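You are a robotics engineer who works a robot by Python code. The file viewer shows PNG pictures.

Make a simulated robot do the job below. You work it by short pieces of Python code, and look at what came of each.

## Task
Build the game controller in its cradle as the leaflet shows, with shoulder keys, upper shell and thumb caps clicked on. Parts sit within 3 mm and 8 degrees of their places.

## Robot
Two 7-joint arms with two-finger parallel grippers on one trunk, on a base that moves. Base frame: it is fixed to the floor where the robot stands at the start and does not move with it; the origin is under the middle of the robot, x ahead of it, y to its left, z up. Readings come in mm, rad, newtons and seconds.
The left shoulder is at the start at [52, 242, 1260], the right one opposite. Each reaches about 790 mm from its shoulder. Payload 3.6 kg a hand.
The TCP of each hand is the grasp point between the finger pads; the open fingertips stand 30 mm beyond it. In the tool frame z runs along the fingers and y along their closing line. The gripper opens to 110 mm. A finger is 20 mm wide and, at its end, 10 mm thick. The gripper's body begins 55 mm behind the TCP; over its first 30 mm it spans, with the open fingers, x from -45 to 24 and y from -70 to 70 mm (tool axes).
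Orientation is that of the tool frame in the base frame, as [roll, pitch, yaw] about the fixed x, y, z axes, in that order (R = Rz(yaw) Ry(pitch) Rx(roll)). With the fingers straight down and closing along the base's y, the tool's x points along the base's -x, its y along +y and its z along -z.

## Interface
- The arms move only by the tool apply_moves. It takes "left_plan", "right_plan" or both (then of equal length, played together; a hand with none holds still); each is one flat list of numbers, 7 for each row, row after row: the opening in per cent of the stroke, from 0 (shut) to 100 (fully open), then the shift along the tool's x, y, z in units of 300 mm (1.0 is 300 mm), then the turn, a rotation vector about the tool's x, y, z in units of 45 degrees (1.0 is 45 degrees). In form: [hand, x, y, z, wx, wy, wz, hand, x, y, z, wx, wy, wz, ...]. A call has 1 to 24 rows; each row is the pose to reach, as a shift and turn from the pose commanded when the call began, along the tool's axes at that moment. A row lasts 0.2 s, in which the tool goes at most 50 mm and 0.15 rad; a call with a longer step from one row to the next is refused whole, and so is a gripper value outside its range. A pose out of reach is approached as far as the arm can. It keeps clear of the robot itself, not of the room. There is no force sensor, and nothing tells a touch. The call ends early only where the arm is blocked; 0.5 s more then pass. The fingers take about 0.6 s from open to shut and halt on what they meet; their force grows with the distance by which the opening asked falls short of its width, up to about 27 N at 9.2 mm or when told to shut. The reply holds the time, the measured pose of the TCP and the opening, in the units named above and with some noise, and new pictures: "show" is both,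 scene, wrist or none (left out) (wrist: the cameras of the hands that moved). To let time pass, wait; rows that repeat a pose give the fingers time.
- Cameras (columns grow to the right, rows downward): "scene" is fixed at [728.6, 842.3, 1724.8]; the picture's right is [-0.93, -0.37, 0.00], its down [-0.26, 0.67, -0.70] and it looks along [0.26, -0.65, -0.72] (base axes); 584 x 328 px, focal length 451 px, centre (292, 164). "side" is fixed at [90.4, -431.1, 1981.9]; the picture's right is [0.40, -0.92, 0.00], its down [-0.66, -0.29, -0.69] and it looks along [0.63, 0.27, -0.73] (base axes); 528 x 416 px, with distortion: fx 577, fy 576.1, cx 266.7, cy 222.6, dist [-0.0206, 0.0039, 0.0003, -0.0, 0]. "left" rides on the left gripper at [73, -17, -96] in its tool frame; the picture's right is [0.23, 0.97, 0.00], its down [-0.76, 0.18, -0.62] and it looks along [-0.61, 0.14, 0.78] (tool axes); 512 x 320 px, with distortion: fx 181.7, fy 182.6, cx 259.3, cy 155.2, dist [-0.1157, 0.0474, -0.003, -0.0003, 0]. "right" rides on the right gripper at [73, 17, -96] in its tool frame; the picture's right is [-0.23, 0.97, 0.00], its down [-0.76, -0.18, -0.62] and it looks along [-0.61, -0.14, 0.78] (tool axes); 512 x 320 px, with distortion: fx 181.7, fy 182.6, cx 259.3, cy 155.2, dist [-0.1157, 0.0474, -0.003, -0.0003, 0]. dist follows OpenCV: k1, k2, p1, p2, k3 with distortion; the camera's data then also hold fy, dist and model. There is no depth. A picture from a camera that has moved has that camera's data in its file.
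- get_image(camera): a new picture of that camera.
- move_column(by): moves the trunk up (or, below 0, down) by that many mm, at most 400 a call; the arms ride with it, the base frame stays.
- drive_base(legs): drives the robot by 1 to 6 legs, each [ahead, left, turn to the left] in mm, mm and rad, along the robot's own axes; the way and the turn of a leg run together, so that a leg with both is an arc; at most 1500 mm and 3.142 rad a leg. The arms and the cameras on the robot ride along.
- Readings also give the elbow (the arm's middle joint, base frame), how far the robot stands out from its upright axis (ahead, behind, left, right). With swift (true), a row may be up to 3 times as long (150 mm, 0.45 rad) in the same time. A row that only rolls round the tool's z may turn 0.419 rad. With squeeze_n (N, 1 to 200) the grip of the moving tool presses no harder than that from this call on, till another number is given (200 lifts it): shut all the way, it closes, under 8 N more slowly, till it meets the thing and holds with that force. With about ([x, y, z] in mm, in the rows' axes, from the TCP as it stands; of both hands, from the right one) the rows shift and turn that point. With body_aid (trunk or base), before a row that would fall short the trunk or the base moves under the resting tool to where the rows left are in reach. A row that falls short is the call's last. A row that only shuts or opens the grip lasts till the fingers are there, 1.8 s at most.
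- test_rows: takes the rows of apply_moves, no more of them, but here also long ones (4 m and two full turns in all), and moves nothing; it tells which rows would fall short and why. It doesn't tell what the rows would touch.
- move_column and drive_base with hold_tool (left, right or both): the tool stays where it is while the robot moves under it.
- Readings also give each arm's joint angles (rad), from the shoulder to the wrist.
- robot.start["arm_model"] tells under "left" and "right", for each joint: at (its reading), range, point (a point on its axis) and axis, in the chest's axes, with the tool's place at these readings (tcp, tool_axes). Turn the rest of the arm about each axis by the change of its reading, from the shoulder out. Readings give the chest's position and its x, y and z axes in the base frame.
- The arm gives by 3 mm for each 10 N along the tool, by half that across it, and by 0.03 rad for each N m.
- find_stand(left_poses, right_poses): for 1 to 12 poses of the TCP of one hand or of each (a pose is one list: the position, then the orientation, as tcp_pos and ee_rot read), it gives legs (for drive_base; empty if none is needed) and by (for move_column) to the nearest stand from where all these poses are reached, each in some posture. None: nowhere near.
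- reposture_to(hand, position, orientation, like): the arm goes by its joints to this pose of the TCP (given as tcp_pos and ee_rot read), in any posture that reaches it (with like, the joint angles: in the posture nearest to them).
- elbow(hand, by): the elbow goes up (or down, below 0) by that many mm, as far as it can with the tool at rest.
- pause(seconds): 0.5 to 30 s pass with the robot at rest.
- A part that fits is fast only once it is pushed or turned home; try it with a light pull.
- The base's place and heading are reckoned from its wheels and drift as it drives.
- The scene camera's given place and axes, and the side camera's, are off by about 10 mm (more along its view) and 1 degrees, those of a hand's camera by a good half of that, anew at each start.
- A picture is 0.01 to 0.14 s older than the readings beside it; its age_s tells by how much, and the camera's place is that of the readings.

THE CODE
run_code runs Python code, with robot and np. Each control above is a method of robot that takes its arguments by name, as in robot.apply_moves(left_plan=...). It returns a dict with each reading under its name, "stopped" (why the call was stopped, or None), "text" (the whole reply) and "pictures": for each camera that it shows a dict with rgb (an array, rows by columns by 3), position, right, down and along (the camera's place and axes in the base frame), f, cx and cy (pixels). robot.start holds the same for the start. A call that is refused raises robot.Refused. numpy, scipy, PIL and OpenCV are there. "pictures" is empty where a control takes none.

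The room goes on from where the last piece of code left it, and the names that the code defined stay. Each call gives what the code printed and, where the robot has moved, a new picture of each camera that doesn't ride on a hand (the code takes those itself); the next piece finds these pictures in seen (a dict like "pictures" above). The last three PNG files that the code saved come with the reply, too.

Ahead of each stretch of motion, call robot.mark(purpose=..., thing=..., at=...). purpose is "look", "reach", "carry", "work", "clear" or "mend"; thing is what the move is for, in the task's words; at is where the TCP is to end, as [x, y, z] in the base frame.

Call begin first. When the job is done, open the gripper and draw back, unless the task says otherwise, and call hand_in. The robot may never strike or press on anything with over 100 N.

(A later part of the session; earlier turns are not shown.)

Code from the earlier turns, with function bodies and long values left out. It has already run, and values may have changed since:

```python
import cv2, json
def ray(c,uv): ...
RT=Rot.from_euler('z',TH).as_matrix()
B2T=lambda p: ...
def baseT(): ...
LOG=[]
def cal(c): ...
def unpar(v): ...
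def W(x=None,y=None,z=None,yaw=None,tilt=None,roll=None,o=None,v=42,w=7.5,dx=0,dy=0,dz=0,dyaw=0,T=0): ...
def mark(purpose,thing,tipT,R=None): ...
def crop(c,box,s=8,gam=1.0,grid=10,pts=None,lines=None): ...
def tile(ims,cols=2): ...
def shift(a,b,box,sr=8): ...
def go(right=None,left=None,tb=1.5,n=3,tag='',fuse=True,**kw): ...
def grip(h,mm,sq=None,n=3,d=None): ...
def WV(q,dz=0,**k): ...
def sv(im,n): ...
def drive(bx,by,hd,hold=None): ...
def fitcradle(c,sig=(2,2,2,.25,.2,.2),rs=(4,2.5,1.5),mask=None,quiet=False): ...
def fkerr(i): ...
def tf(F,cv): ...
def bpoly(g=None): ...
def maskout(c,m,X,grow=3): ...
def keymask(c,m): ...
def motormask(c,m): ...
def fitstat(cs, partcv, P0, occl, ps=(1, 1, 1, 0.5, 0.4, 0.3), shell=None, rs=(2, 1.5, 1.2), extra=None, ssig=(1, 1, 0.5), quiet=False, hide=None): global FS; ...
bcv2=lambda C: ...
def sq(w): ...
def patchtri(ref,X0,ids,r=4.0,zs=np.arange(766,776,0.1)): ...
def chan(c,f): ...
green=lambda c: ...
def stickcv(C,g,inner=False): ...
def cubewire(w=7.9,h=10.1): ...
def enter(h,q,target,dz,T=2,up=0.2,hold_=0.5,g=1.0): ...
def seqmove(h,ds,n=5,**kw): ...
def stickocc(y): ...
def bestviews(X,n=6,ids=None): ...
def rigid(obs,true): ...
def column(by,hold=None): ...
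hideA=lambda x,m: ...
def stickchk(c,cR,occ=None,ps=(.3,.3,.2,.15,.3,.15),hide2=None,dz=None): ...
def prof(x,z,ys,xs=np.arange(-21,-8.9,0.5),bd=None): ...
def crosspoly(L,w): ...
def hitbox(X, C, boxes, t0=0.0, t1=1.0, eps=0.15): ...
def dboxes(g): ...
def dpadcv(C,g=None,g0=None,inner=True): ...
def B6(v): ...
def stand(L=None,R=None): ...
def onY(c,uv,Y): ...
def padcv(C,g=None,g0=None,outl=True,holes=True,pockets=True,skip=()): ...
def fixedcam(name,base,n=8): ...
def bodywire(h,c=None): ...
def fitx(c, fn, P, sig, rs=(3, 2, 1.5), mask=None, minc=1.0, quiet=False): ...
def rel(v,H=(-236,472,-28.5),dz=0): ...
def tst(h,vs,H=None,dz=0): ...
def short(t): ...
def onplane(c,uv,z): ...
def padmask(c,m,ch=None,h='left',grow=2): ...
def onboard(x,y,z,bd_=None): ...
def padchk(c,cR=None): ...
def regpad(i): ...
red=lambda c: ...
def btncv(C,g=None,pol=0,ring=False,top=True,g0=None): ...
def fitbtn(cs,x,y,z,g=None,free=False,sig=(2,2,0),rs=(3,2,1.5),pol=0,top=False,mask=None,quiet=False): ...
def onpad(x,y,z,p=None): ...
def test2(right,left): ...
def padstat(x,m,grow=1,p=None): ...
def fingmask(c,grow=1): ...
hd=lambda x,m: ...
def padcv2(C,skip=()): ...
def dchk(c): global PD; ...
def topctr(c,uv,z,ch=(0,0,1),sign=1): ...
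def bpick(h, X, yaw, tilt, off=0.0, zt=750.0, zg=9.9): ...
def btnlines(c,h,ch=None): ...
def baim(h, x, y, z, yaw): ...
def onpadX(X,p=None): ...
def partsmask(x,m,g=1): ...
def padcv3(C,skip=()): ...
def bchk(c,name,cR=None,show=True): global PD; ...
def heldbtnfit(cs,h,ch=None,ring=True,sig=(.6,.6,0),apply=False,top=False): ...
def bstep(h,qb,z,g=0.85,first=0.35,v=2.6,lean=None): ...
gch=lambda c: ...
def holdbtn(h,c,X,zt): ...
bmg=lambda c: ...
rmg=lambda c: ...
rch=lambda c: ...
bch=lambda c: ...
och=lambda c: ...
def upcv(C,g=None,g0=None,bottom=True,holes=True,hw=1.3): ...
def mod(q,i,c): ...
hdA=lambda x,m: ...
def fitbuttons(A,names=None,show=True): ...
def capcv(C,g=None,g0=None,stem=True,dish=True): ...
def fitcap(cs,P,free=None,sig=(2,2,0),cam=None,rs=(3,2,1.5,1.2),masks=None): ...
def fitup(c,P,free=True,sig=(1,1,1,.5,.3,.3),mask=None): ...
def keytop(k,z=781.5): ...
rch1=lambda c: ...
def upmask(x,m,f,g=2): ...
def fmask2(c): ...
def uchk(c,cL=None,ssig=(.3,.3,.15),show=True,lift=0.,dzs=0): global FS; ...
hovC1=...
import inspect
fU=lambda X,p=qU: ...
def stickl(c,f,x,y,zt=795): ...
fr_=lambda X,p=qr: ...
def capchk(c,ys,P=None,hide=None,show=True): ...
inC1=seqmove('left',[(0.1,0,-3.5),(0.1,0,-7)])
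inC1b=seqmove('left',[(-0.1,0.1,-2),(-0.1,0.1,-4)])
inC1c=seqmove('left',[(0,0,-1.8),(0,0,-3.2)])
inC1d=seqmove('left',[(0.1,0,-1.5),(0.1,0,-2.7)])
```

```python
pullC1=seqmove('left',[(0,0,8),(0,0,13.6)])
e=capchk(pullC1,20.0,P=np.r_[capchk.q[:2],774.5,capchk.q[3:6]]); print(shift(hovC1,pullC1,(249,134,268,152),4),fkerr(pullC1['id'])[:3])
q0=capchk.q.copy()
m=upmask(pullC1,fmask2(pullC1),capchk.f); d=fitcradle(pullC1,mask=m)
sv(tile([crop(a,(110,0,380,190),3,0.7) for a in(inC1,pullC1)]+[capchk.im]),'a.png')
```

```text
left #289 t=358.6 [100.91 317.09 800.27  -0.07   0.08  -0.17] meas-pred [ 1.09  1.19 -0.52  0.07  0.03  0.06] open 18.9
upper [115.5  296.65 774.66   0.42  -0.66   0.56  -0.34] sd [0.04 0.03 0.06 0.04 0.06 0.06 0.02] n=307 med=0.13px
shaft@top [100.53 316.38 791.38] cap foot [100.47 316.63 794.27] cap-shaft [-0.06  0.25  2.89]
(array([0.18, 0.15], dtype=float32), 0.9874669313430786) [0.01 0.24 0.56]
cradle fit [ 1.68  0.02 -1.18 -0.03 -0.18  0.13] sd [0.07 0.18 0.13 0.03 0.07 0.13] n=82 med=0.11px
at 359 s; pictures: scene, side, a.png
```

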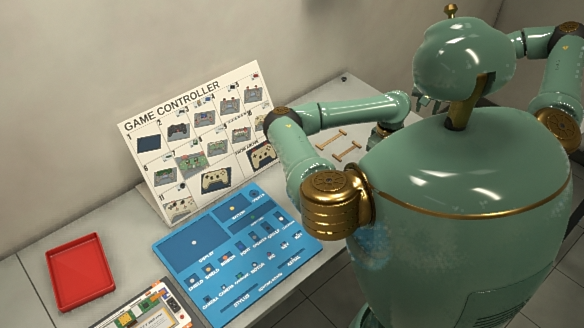

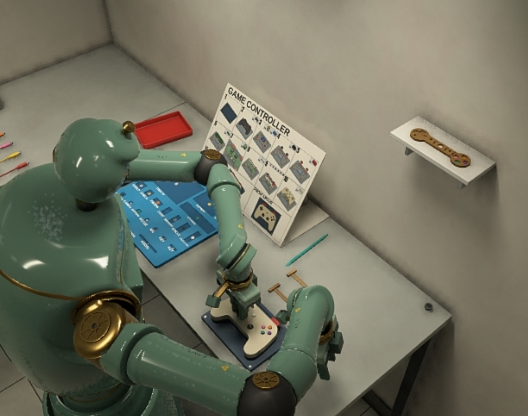

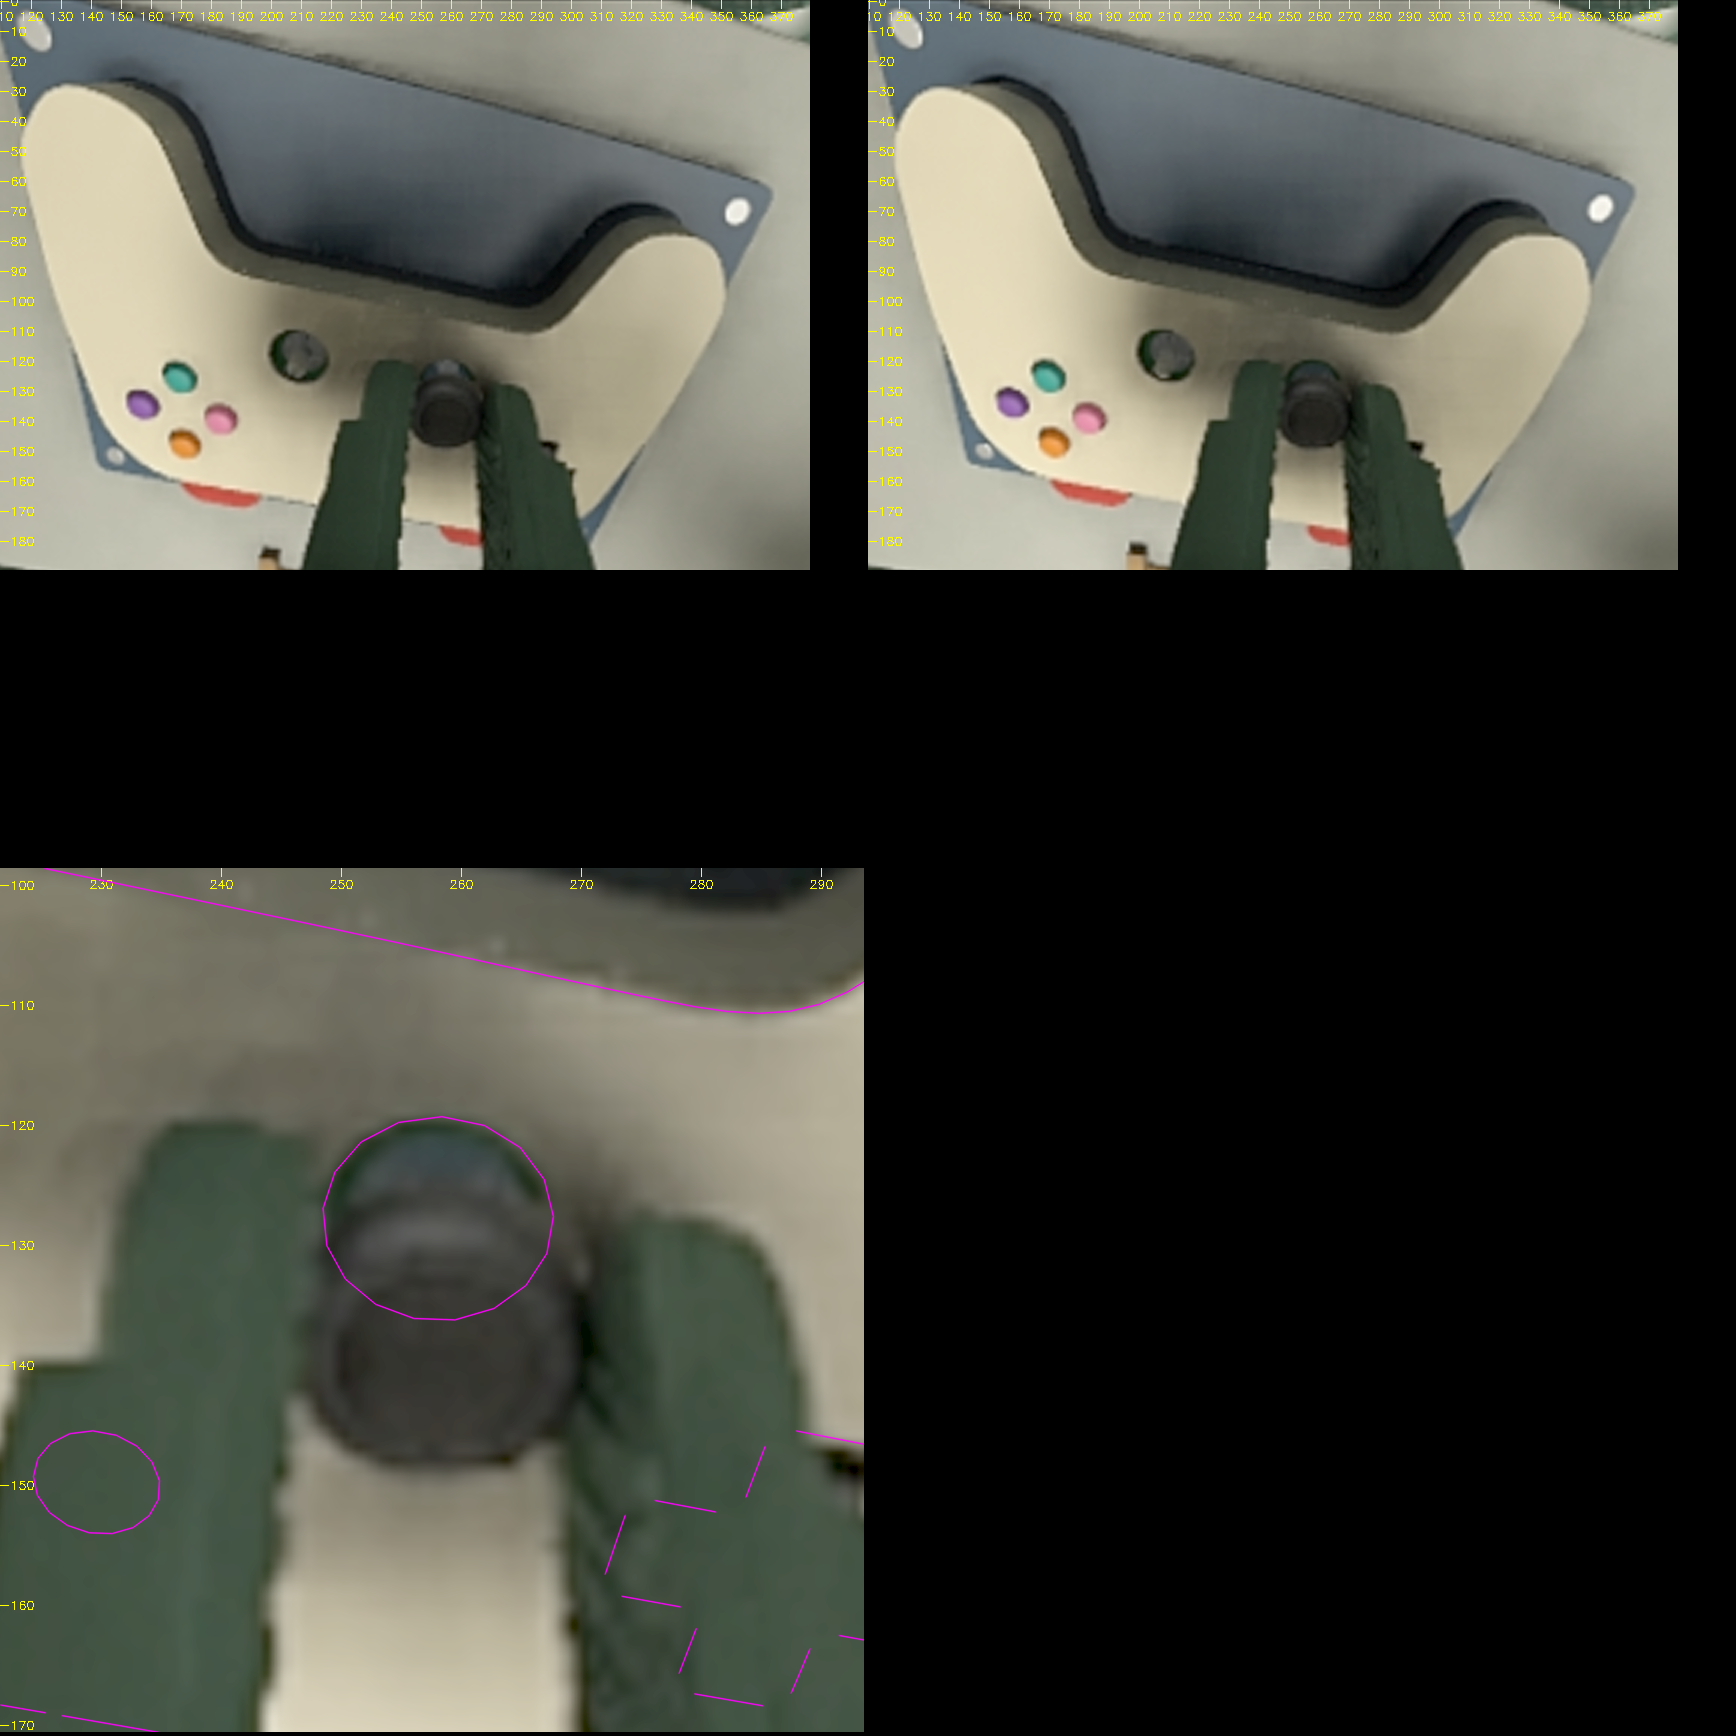

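```python
setC1=seqmove('left',[(-0.1,0,-3.5),(-0.2,0,-6.5)])
e=capchk(setC1,20.0,P=np.r_[capchk.q[:2],771.5,0.3,0,0]); print(shift(hovC1,setC1,(249,134,268,152),4),fkerr(setC1['id'])[:3])
m=upmask(setC1,fmask2(setC1),capchk.f); d=fitcradle(setC1,mask=m); sv(capchk.im,'a.png')
```

```text
left #290 t=359.4 [100.71 317.09 793.77  -0.07   0.08  -0.17] meas-pred [ 0.8  -1.02  2.12 -0.01  0.08 -0.02] open 18.9
upper [115.56 296.57 770.93   0.36  -0.43  -0.05  -0.32] sd [0.04 0.03 0.06 0.04 0.06 0.06 0.02] n=306 med=0.11px
shaft@top [100.67 316.49 787.5 ] cap foot [100.27 316.63 787.77] cap-shaft [-0.4   0.13  0.27]
(array([0.17, 0.18], dtype=float32), 0.9845812320709229) [-0.41 -0.68  2.7 ]
cradle fit [ 1.54 -0.91  1.35 -0.07 -0.04  0.17] sd [0.06 0.17 0.1  0.03 0.06 0.12] n=81 med=0.10px
at 359 s; pictures: scene, side, a.png
```

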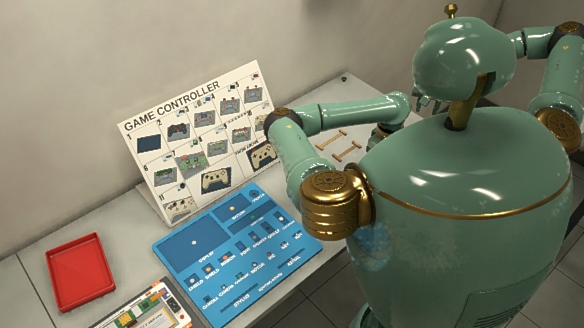

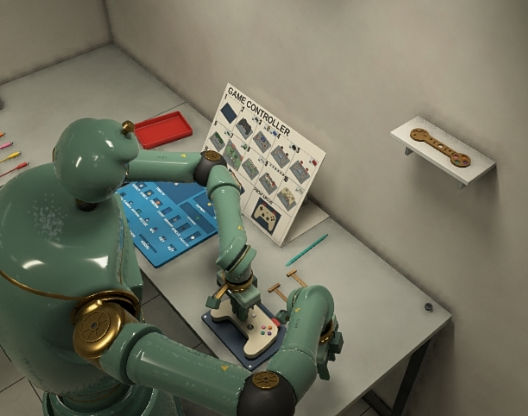

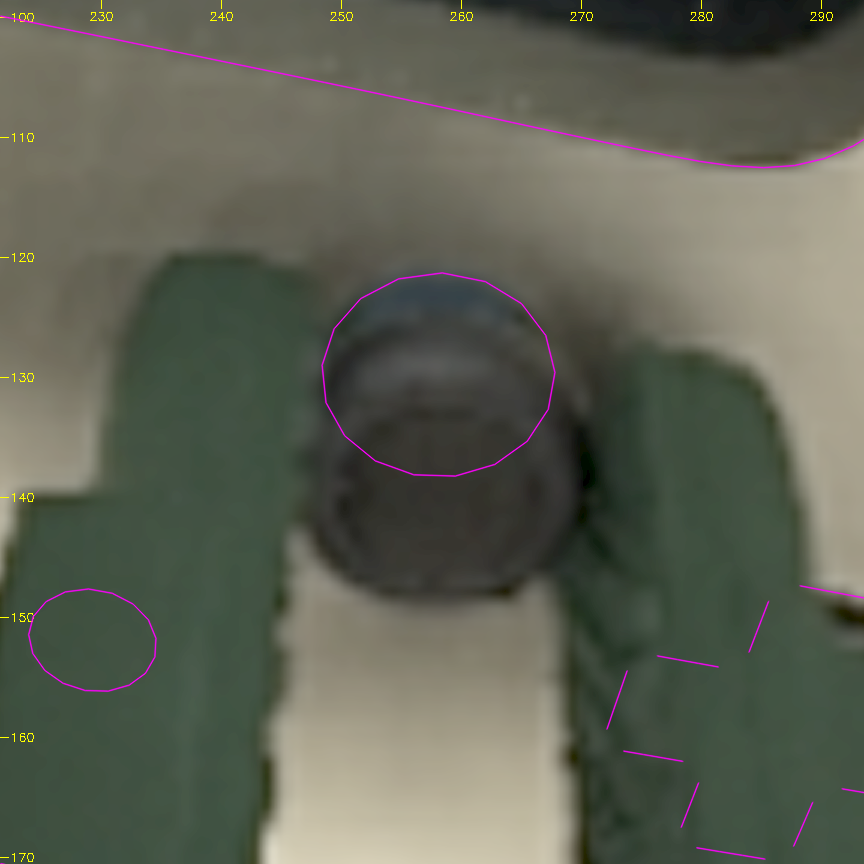

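```python
print(baseT())
CA=np.array([497,52,750.])
import itertools
def short(t): 
    return 'OK' if ('every row' in t and 'short' not in t) else t[:160].replace('\n',' ')
for H in [(-239,515,7),(-239,515,12),(-239,470,0),(-239,440,-5),(-239,400,-10),(-239,380,-19.7),(-239,340,-19.7),(-239,300,-19.7)]:
    out=[]
    for yaw,tilt in[(-25,0),(-25,10),(-25,20),(-45,10),(-45,20)]:
        pk=[497,52,755.5,yaw,tilt,0]; hv=[497,52,800,yaw,tilt,0]
        t=tst('right',[hv,pk],H)
        out.append((yaw,tilt,short(t)=='OK'))
    print(H,out)
sv(cv2.resize(LOG[281]['rgb'],None,fx=3,fy=3,interpolation=cv2.INTER_CUBIC),'a.png')
sv(cv2.resize(seen['side']['rgb'],None,fx=3,fy=3,interpolation=cv2.INTER_CUBIC),'b.png')
sv(cv2.resize(seen['scene']['rgb'],None,fx=3,fy=3,interpolation=cv2.INTER_CUBIC),'c.png')
```

```text
(np.float64(-236.54044982514378), np.float64(507.28946579191273), np.float64(-19.575560779963983))
(-239, 515, 7) [(-25, 0, False), (-25, 10, False), (-25, 20, True), (-45, 10, False), (-45, 20, True)]
(-239, 515, 12) [(-25, 0, False), (-25, 10, False), (-25, 20, True), (-45, 10, False), (-45, 20, True)]
(-239, 470, 0) [(-25, 0, False), (-25, 10, False), (-25, 20, True), (-45, 10, False), (-45, 20, False)]
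(-239, 440, -5) [(-25, 0, False), (-25, 10, False), (-25, 20, False), (-45, 10, False), (-45, 20, False)]
(-239, 400, -10) [(-25, 0, False), (-25, 10, False), (-25, 20, False), (-45, 10, False), (-45, 20, False)]
(-239, 380, -19.7) [(-25, 0, False), (-25, 10, False), (-25, 20, False), (-45, 10, False), (-45, 20, False)]
(-239, 340, -19.7) [(-25, 0, False), (-25, 10, False), (-25, 20, False), (-45, 10, False), (-45, 20, False)]
(-239, 300, -19.7) [(-25, 0, False), (-25, 10, False), (-25, 20, False), (-45, 10, False), (-45, 20, False)]
at 359 s; pictures: scene, side, a.png, b.png, c.png
```

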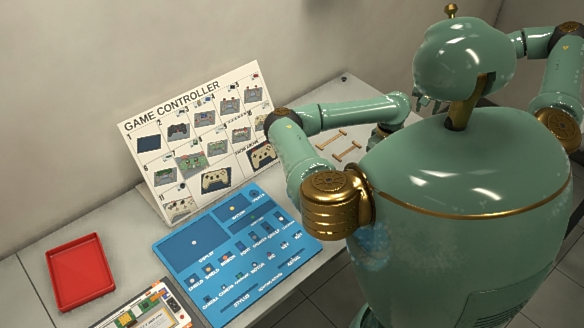

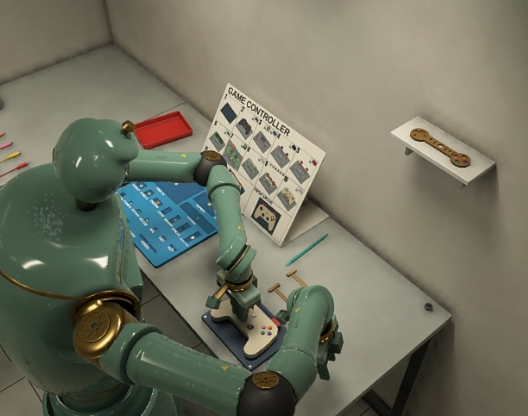

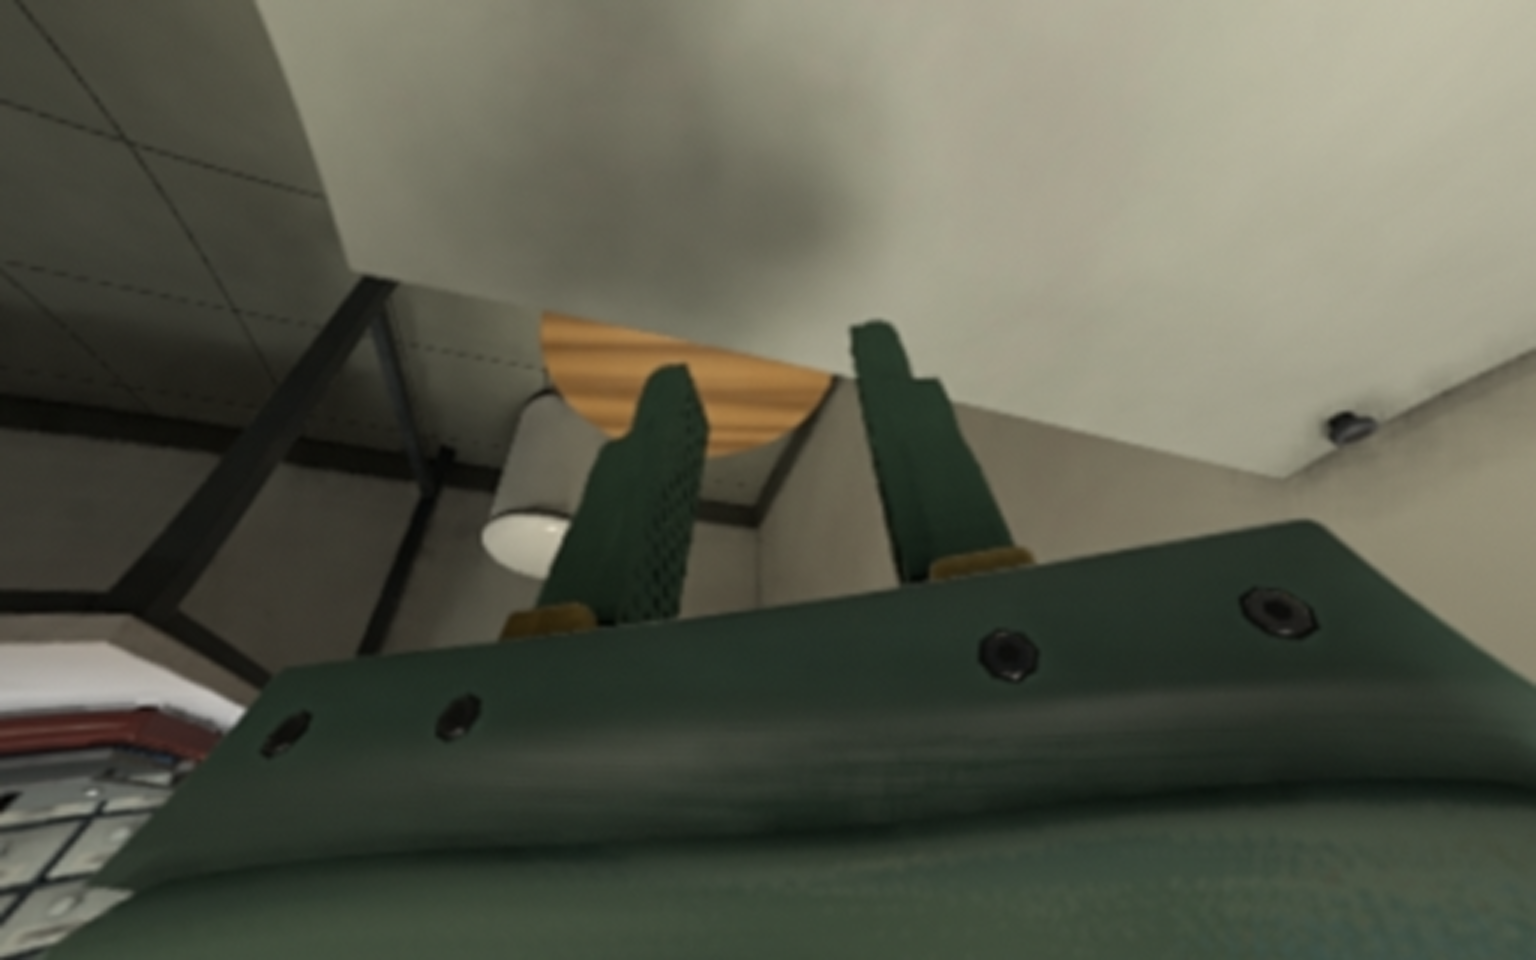

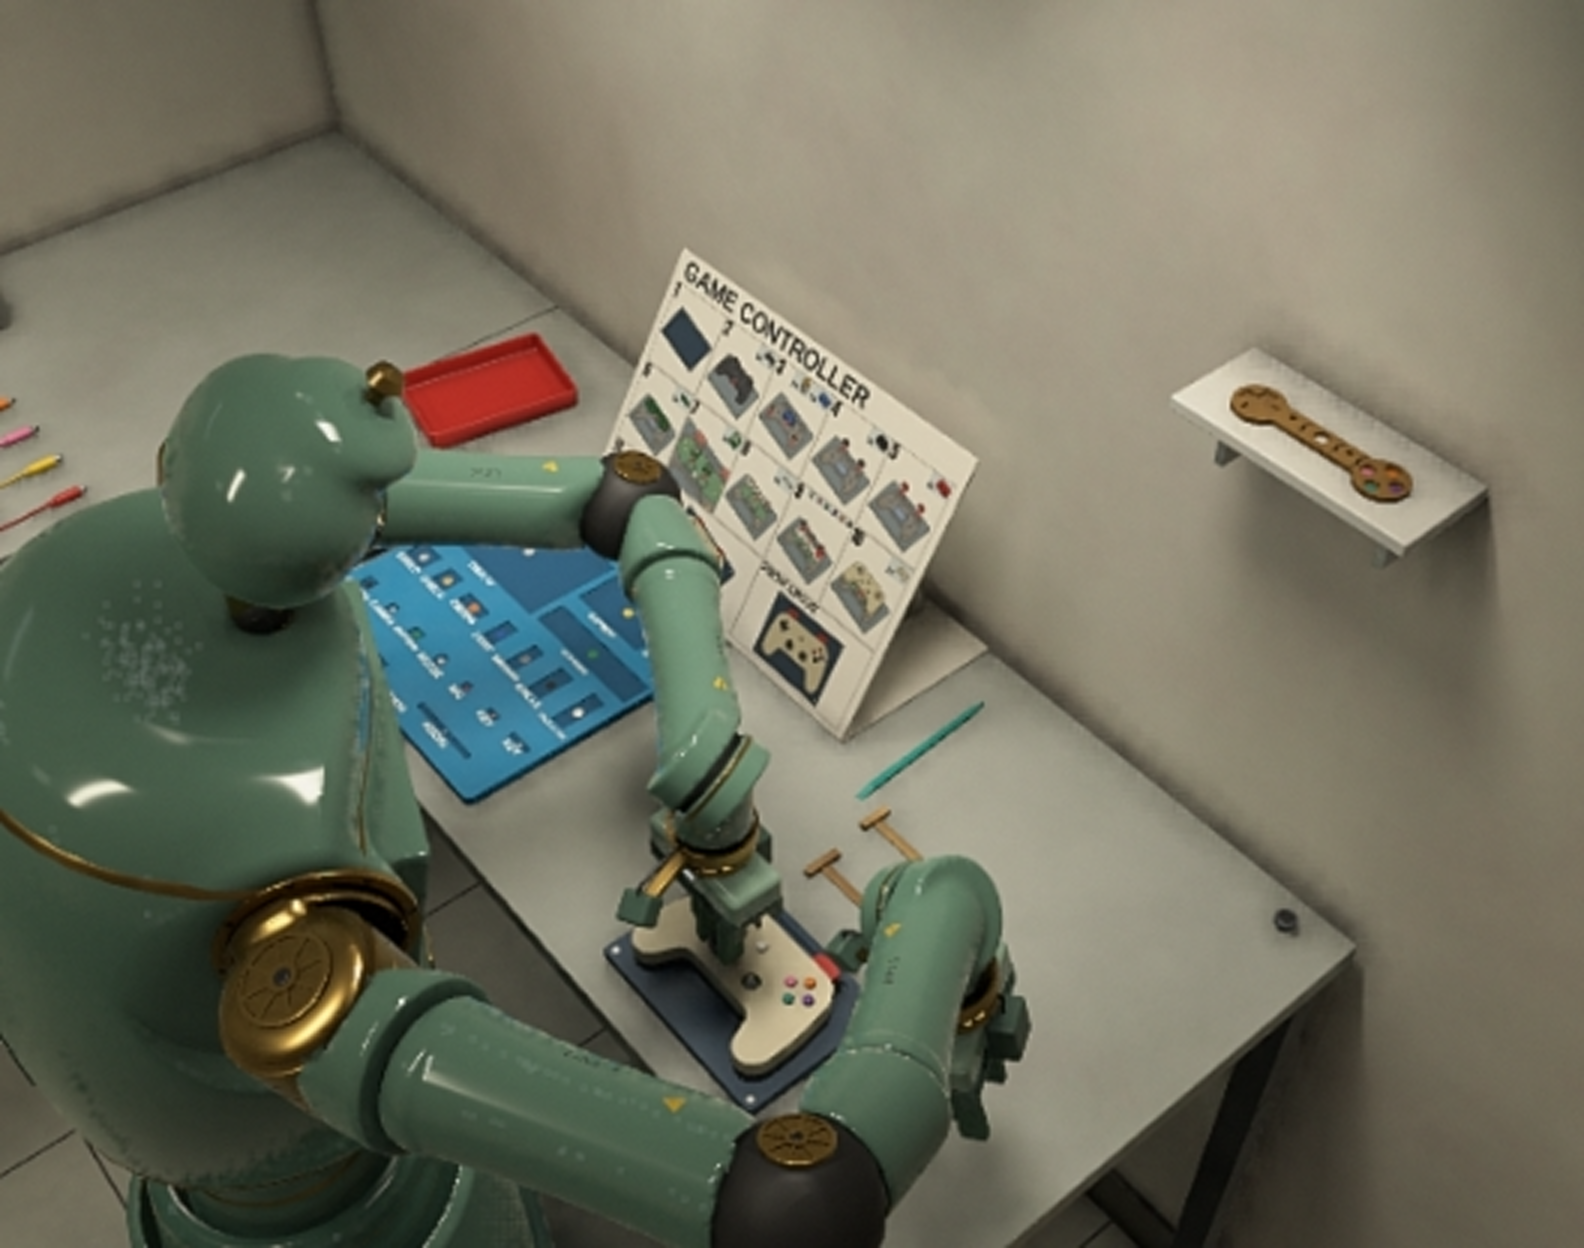

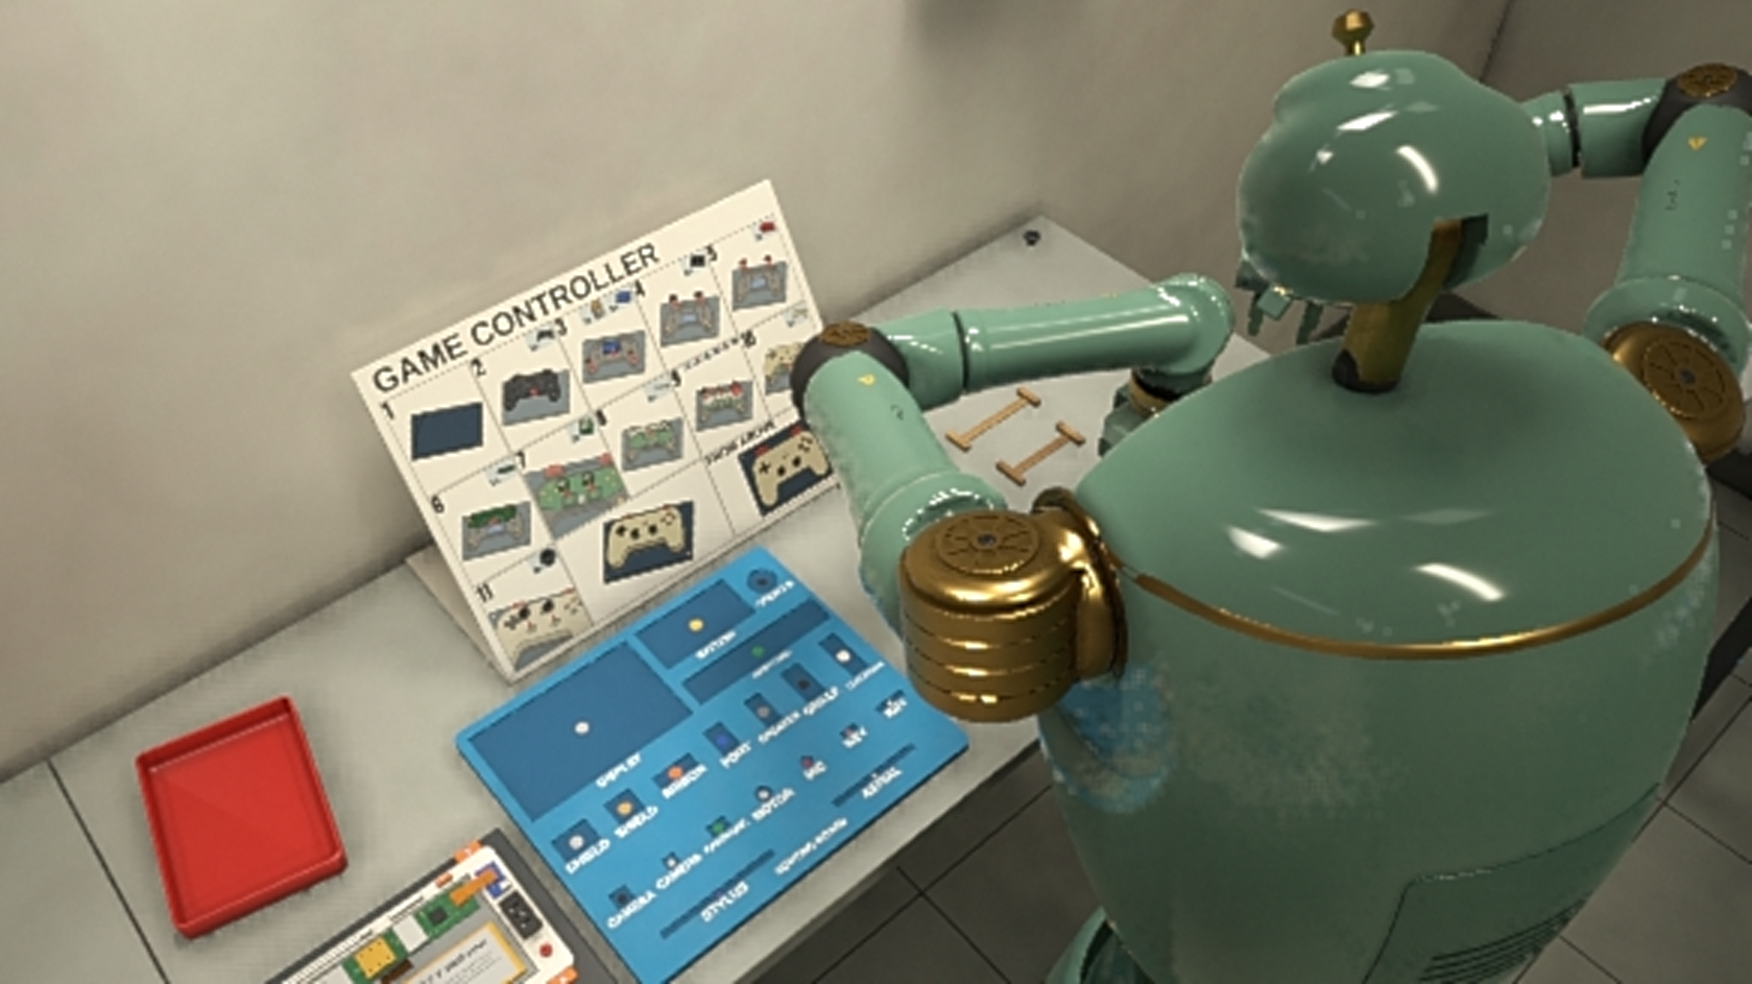

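```python
tgt=[125,425,845,0,0,0]
mark('clear','thumb cap',tgt)
relC1=grip('left',36,d=[0,0,1.6])
upC1=go(left=[W(dz=26),WV(tgt)])
c=upC1
sv(tile([crop(relC1,(195,90,305,170),7,0.5),crop(c,(20,20,240,180),4,0.6)],2),'a.png')
```

```text
left #291 t=360.1 grip -> 35.8 meas-pred [ 0.87 -0.17  0.15 -0.02  0.01 -0.02]
left #292 t=361.6 rows=5 est [125.18 424.43 845.29   0.16   0.06  -0.05] meas-pred [ 0.4  -1.28  0.66  0.35  0.13 -0.1 ] open 35.8 q [ 1.67  0.37 -1.58  2.15  2.07 -1.94  2.76] chz 1107.6
at 362 s; pictures: scene, side, a.png
```

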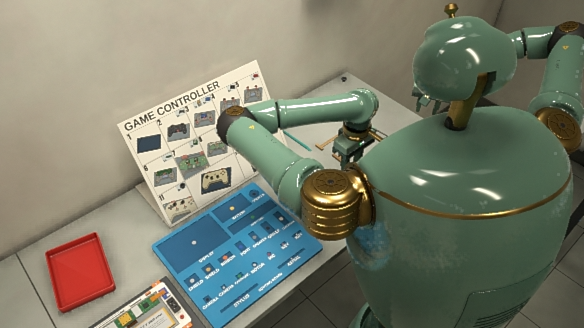

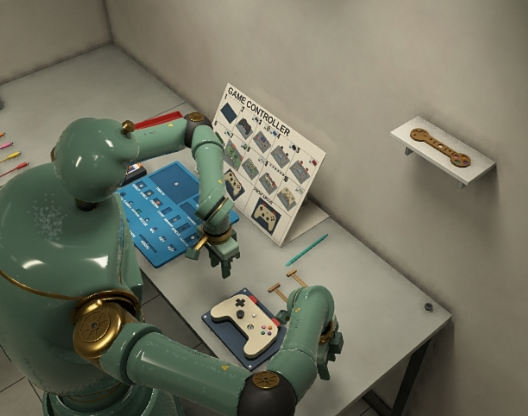

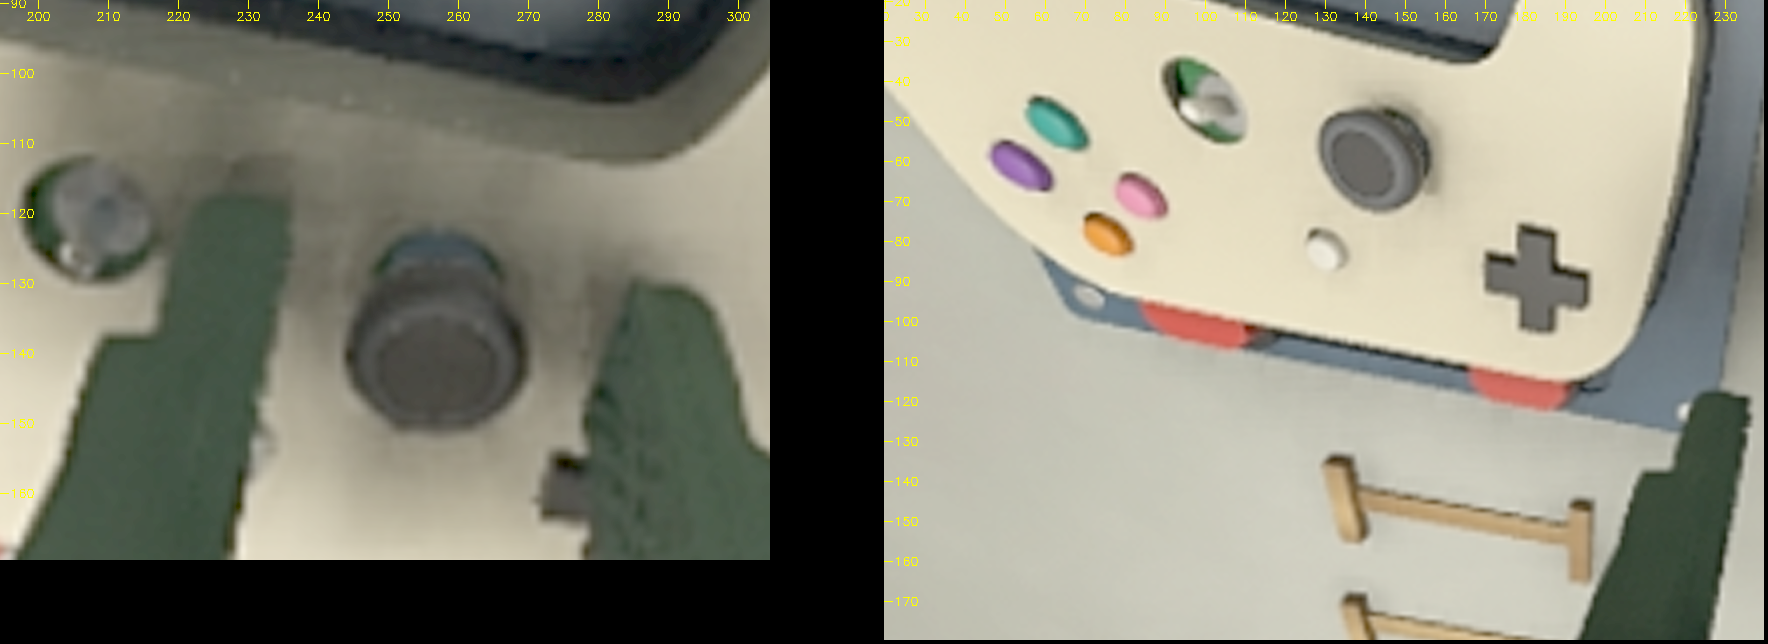

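```python
for H in [(-237,507,0),(-237,507,5),(-237,507,10),(-237,507,15),(-237,470,5),(-237,470,10),(-237,430,5),(-237,430,10)]:
    out=[]
    for yaw,tilt in[(-15,10),(-15,15),(-15,20),(-25,10),(-25,15),(-25,20),(-40,15)]:
        pk=[497,52,755.5,yaw,tilt,0]; hv=[490,55,800,yaw,tilt,0]
        t=tst('right',[hv,pk],H)
        out.append((yaw,tilt,int(short(t)=='OK')))
    pl=[]
    for yaw in(-20,-45,-90,-135):
        t=tst('right',[[110,270,830,yaw,18,0],[101,276.5,794,yaw,18,0]],H); pl.append((yaw,int(short(t)=='OK')))
    print(H,out,'place',pl)
for yaw in(0,-20,-45,-60,-90,-135,-180):
    print(yaw,short(tst('right',[[110,270,830,yaw,18,0],[101,276.5,794,yaw,18,0]])))
```

```text
(-237, 507, 0) [(-15, 10, 0), (-15, 15, 0), (-15, 20, 0), (-25, 10, 0), (-25, 15, 0), (-25, 20, 0), (-40, 15, 0)] place [(-20, 0), (-45, 0), (-90, 1), (-135, 1)]
(-237, 507, 5) [(-15, 10, 0), (-15, 15, 0), (-15, 20, 0), (-25, 10, 0), (-25, 15, 0), (-25, 20, 1), (-40, 15, 0)] place [(-20, 0), (-45, 0), (-90, 1), (-135, 1)]
(-237, 507, 10) [(-15, 10, 0), (-15, 15, 0), (-15, 20, 0), (-25, 10, 0), (-25, 15, 0), (-25, 20, 1), (-40, 15, 1)] place [(-20, 0), (-45, 0), (-90, 0), (-135, 1)]
(-237, 507, 15) [(-15, 10, 0), (-15, 15, 0), (-15, 20, 0), (-25, 10, 0), (-25, 15, 1), (-25, 20, 1), (-40, 15, 1)] place [(-20, 0), (-45, 0), (-90, 0), (-135, 1)]
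(-237, 470, 5) [(-15, 10, 0), (-15, 15, 0), (-15, 20, 1), (-25, 10, 0), (-25, 15, 0), (-25, 20, 1), (-40, 15, 1)] place [(-20, 0), (-45, 0), (-90, 1), (-135, 1)]
(-237, 470, 10) [(-15, 10, 0), (-15, 15, 0), (-15, 20, 1), (-25, 10, 0), (-25, 15, 1), (-25, 20, 1), (-40, 15, 1)] place [(-20, 0), (-45, 0), (-90, 0), (-135, 1)]
(-237, 430, 5) [(-15, 10, 0), (-15, 15, 0), (-15, 20, 1), (-25, 10, 0), (-25, 15, 1), (-25, 20, 1), (-40, 15, 1)] place [(-20, 0), (-45, 0), (-90, 1), (-135, 1)]
(-237, 430, 10) [(-15, 10, 0), (-15, 15, 1), (-15, 20, 1), (-25, 10, 1), (-25, 15, 1), (-25, 20, 1), (-40, 15, 1)] place [(-20, 0), (-45, 0), (-90, 1), (-135, 1)]
0 OK
-20 OK
-45 OK
-60 OK
-90 right hand would fall short: row 7, 8 (row 7: the arm would meet the other arm; short by 8.0 mm and 0.017 rad; the last pose is in reach with the trunk moved by
-135 OK
-180 OK
at 362 s; pictures: scene, side
```

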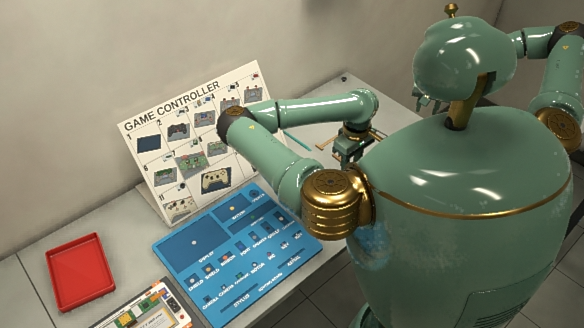

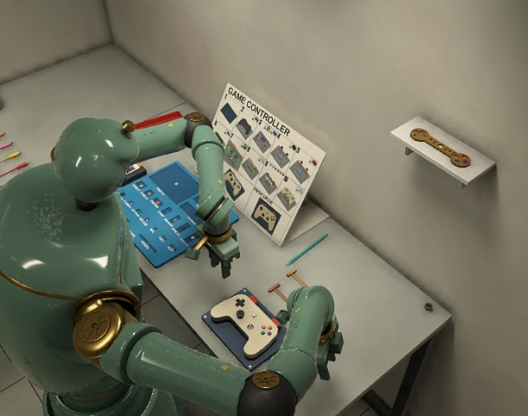

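```python
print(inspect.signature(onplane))
r=cal(LOG[279]); print('blue corner',onplane(r,[[68,201]],0),onplane(r,[[0,163]],0),onplane(r,[[0,257]],0),onplane(r,[[68,201]],300))
c=cal(LOG[281]); 
for n,uv,z in[('frame leg',[125,92],0),('far leg',[149,151],0),('bin',[180,130],0),('table corner',[119,91],750),('far corner',[428,159],750),('edge',[86,0],750),('far edge',[511,116],750),('cap',[451,142],760)]: print(n,onplane(c,[uv],z))
for H in [(-237,430,5),(-237,430,8),(-237,410,5),(-237,400,3),(-237,390,5)]:
    print(H)
    print('  pick',[(d,int(short(tst('right',[[490,55,800,-22,15,0],[497+d,52-d/3,755.5,-22,15,0]],H))=='OK')) for d in(0,8,16,24)])
    for yaw in(-80,-90,-105,-120):
        print('  place',yaw,[(d,int(short(tst('right',[[130,260,830,yaw,15,0],[101-d,276.5+d/3,785,yaw,15,0]],H))=='OK')) for d in(0,10,20,35)])
```

```text
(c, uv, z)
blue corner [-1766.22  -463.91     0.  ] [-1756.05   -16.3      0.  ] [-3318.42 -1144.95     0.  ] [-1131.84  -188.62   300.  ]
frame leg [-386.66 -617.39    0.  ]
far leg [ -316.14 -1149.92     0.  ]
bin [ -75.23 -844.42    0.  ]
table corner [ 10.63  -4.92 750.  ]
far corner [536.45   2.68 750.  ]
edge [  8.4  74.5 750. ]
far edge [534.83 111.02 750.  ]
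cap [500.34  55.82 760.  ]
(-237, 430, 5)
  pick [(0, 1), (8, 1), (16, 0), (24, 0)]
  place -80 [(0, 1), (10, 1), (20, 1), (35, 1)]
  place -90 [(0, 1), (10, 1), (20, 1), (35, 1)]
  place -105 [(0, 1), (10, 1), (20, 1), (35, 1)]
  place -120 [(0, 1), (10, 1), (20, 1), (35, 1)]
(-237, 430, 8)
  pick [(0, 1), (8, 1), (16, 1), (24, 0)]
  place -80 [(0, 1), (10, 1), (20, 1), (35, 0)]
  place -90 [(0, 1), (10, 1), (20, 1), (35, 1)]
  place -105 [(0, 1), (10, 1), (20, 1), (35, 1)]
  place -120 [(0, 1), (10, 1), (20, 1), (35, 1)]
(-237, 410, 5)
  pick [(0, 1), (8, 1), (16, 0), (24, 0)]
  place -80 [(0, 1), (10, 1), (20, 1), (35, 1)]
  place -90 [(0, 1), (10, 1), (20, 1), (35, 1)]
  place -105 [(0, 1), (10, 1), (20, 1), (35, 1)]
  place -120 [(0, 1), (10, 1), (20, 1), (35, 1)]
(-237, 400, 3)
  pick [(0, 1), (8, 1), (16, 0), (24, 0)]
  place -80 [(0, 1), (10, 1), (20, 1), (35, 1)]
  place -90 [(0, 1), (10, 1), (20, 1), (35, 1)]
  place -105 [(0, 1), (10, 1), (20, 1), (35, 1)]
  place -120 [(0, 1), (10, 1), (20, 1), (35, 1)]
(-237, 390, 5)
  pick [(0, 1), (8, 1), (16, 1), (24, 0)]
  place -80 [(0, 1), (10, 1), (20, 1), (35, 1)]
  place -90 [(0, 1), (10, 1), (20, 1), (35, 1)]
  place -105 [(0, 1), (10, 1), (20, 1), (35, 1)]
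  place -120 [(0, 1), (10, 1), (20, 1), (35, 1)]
at 362 s; pictures: scene, side
```

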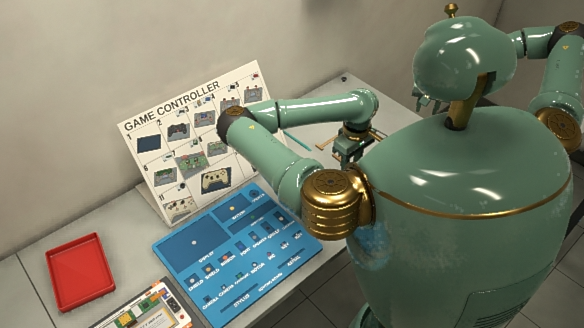

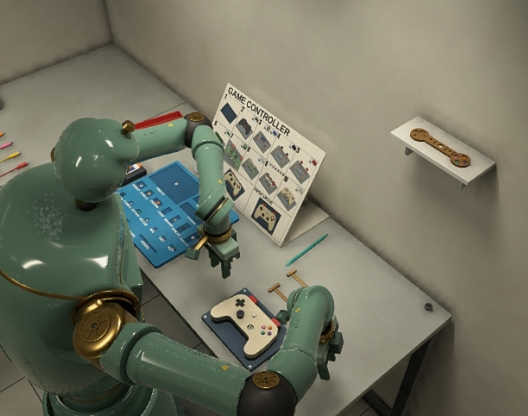

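```python
def corners(v,pts=None):
    p,R=unpar(np.array(v,float)); pts=[[x,y,z] for x in(-45,24) for y in(-70,70) for z in(-55,-85)] if pts is None else pts
    return np.array(pts)@R.T+p
for yaw,tilt in[(-15,20),(-20,20),(-15,18),(-10,20)]:
    print(yaw,tilt,corners([500,55,756,yaw,tilt,0])[:,0].max())
for H in [(-235,410,6),(-235,420,7),(-235,400,5)]:
    print(H)
    for yaw in(-8,-12,-15,-20):
        print('  pick',yaw,[(d,int(short(tst('right',[[470,65,810,yaw,20,0],[500+d,55-d/3,755.5,yaw,20,0]],H))=='OK')) for d in(0,8,16,24)])
    for yaw in(-70,-80,-90,-105):
        print('  place',yaw,[(d,int(short(tst('right',[[470,65,810,-15,20,0],[200,230,830,yaw,20,0],[101-d,276.5+d/3,785,yaw,20,0]],H))=='OK')) for d in(0,10,20,35)])
```

```text
-15 20 530.8815172490481
-20 20 536.3589365912959
-15 18 534.0851483394626
-10 20 525.1690709137652
(-235, 410, 6)
  pick -8 [(0, 1), (8, 1), (16, 0), (24, 0)]
  pick -12 [(0, 1), (8, 1), (16, 1), (24, 1)]
  pick -15 [(0, 1), (8, 1), (16, 1), (24, 1)]
  pick -20 [(0, 1), (8, 1), (16, 1), (24, 1)]
  place -70 [(0, 1), (10, 1), (20, 1), (35, 1)]
  place -80 [(0, 1), (10, 1), (20, 1), (35, 1)]
  place -90 [(0, 1), (10, 1), (20, 1), (35, 1)]
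  place -105 [(0, 1), (10, 1), (20, 1), (35, 1)]
(-235, 420, 7)
  pick -8 [(0, 1), (8, 1), (16, 0), (24, 0)]
  pick -12 [(0, 1), (8, 1), (16, 1), (24, 0)]
  pick -15 [(0, 1), (8, 1), (16, 1), (24, 1)]
  pick -20 [(0, 1), (8, 1), (16, 1), (24, 1)]
  place -70 [(0, 1), (10, 1), (20, 1), (35, 1)]
  place -80 [(0, 1), (10, 1), (20, 1), (35, 1)]
  place -90 [(0, 1), (10, 1), (20, 1), (35, 1)]
  place -105 [(0, 1), (10, 1), (20, 1), (35, 1)]
(-235, 400, 5)
  pick -8 [(0, 1), (8, 1), (16, 0), (24, 0)]
  pick -12 [(0, 1), (8, 1), (16, 1), (24, 1)]
  pick -15 [(0, 1), (8, 1), (16, 1), (24, 1)]
  pick -20 [(0, 1), (8, 1), (16, 1), (24, 1)]
  place -70 [(0, 1), (10, 1), (20, 1), (35, 1)]
  place -80 [(0, 1), (10, 1), (20, 1), (35, 1)]
  place -90 [(0, 1), (10, 1), (20, 1), (35, 0)]
  place -105 [(0, 1), (10, 1), (20, 1), (35, 1)]
at 362 s; pictures: scene, side
```

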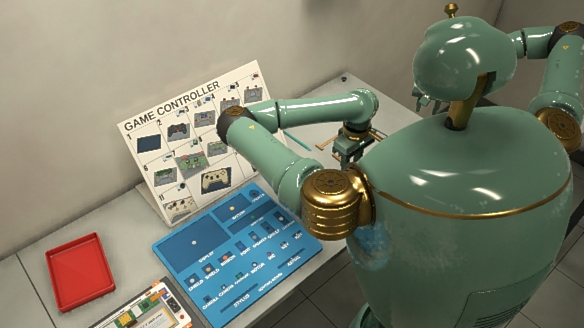

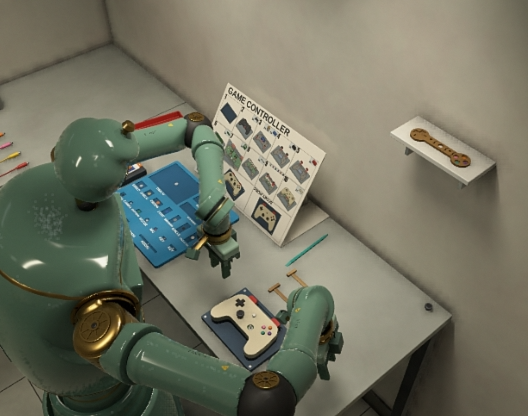

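```python
s=dict(seen['side']); 
sT=dict(s); sT['position']=B2T(np.array(s['position'])); 
for k in('right','down','along'): sT[k]=RT.T@np.array(s[k])
print(sT['position'],onplane(sT,[[429,306]],760),onplane(sT,[[452,315]],750))
for uv in[(496,163),(418,116),(461,186),(406,154)]:
    v=ray(sT,uv)[0]; 
    for X in(545,):
        t=(X-sT['position'][0])/v[0]; print(uv,np.round(sT['position']+t*v))
P=sT['position']; v=ray(sT,(496,163))[0]; z=(P+(545-P[0])/v[0]*v)[2]
print(onplane(sT,[[467,182],[391,132]],z))
print(corners([500,55,756,-15,20,0],[[0,0,-135],[0,0,-190],[-50,0,-190],[0,0,-240]]))
```

```text
[-371.2 -351.1 1981.9] [503.77  42.84 760.  ] [534.    -9.96 750.  ]
(496, 163) [ 545.   28. 1230.]
(418, 116) [ 545.  228. 1232.]
(461, 186) [ 545.   83. 1128.]
(406, 154) [ 545.  237. 1120.]
[ 453.67   30.56 1229.87]
[[ 445.49   69.61  911.05]
 [ 427.32   74.47  962.73]
 [ 472.7    62.31  979.83]
 [ 410.8    78.9  1009.72]]
at 362 s; pictures: none, as the robot has not moved
```

```python
mark('reach','thumb cap',[500,55,756,-15,20,0])
dv=drive(-235,410,6)
sv(cv2.resize(dv['right']['rgb'],None,fx=3,fy=3,interpolation=cv2.INTER_CUBIC),'a.png')
sv(cv2.resize(dv['left']['rgb'],None,fx=3,fy=3,interpolation=cv2.INTER_CUBIC),'b.png')
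```

```text
right #293 [306.16 168.73 834.82 -33.01  13.7    0.04] moved [155.64 108.19  -0.18  24.95  -0.14  -0.02] open 37.9 [ 2.15  0.9  -2.2   1.99 -2.17  1.43 -1.78]
left #294 [130.37 488.79 844.82  25.4    0.14   0.05] moved [ 5.19 64.36 -0.47 25.24  0.08  0.09] open 35.8 [ 1.67  0.37 -1.58  2.15  2.07 -1.95  2.76]
t 363.3 chest [-153.02  421.76 1107.8 ] base [-231.7  415.6    5.2]
at 363 s; pictures: scene, side, a.png, b.png
```

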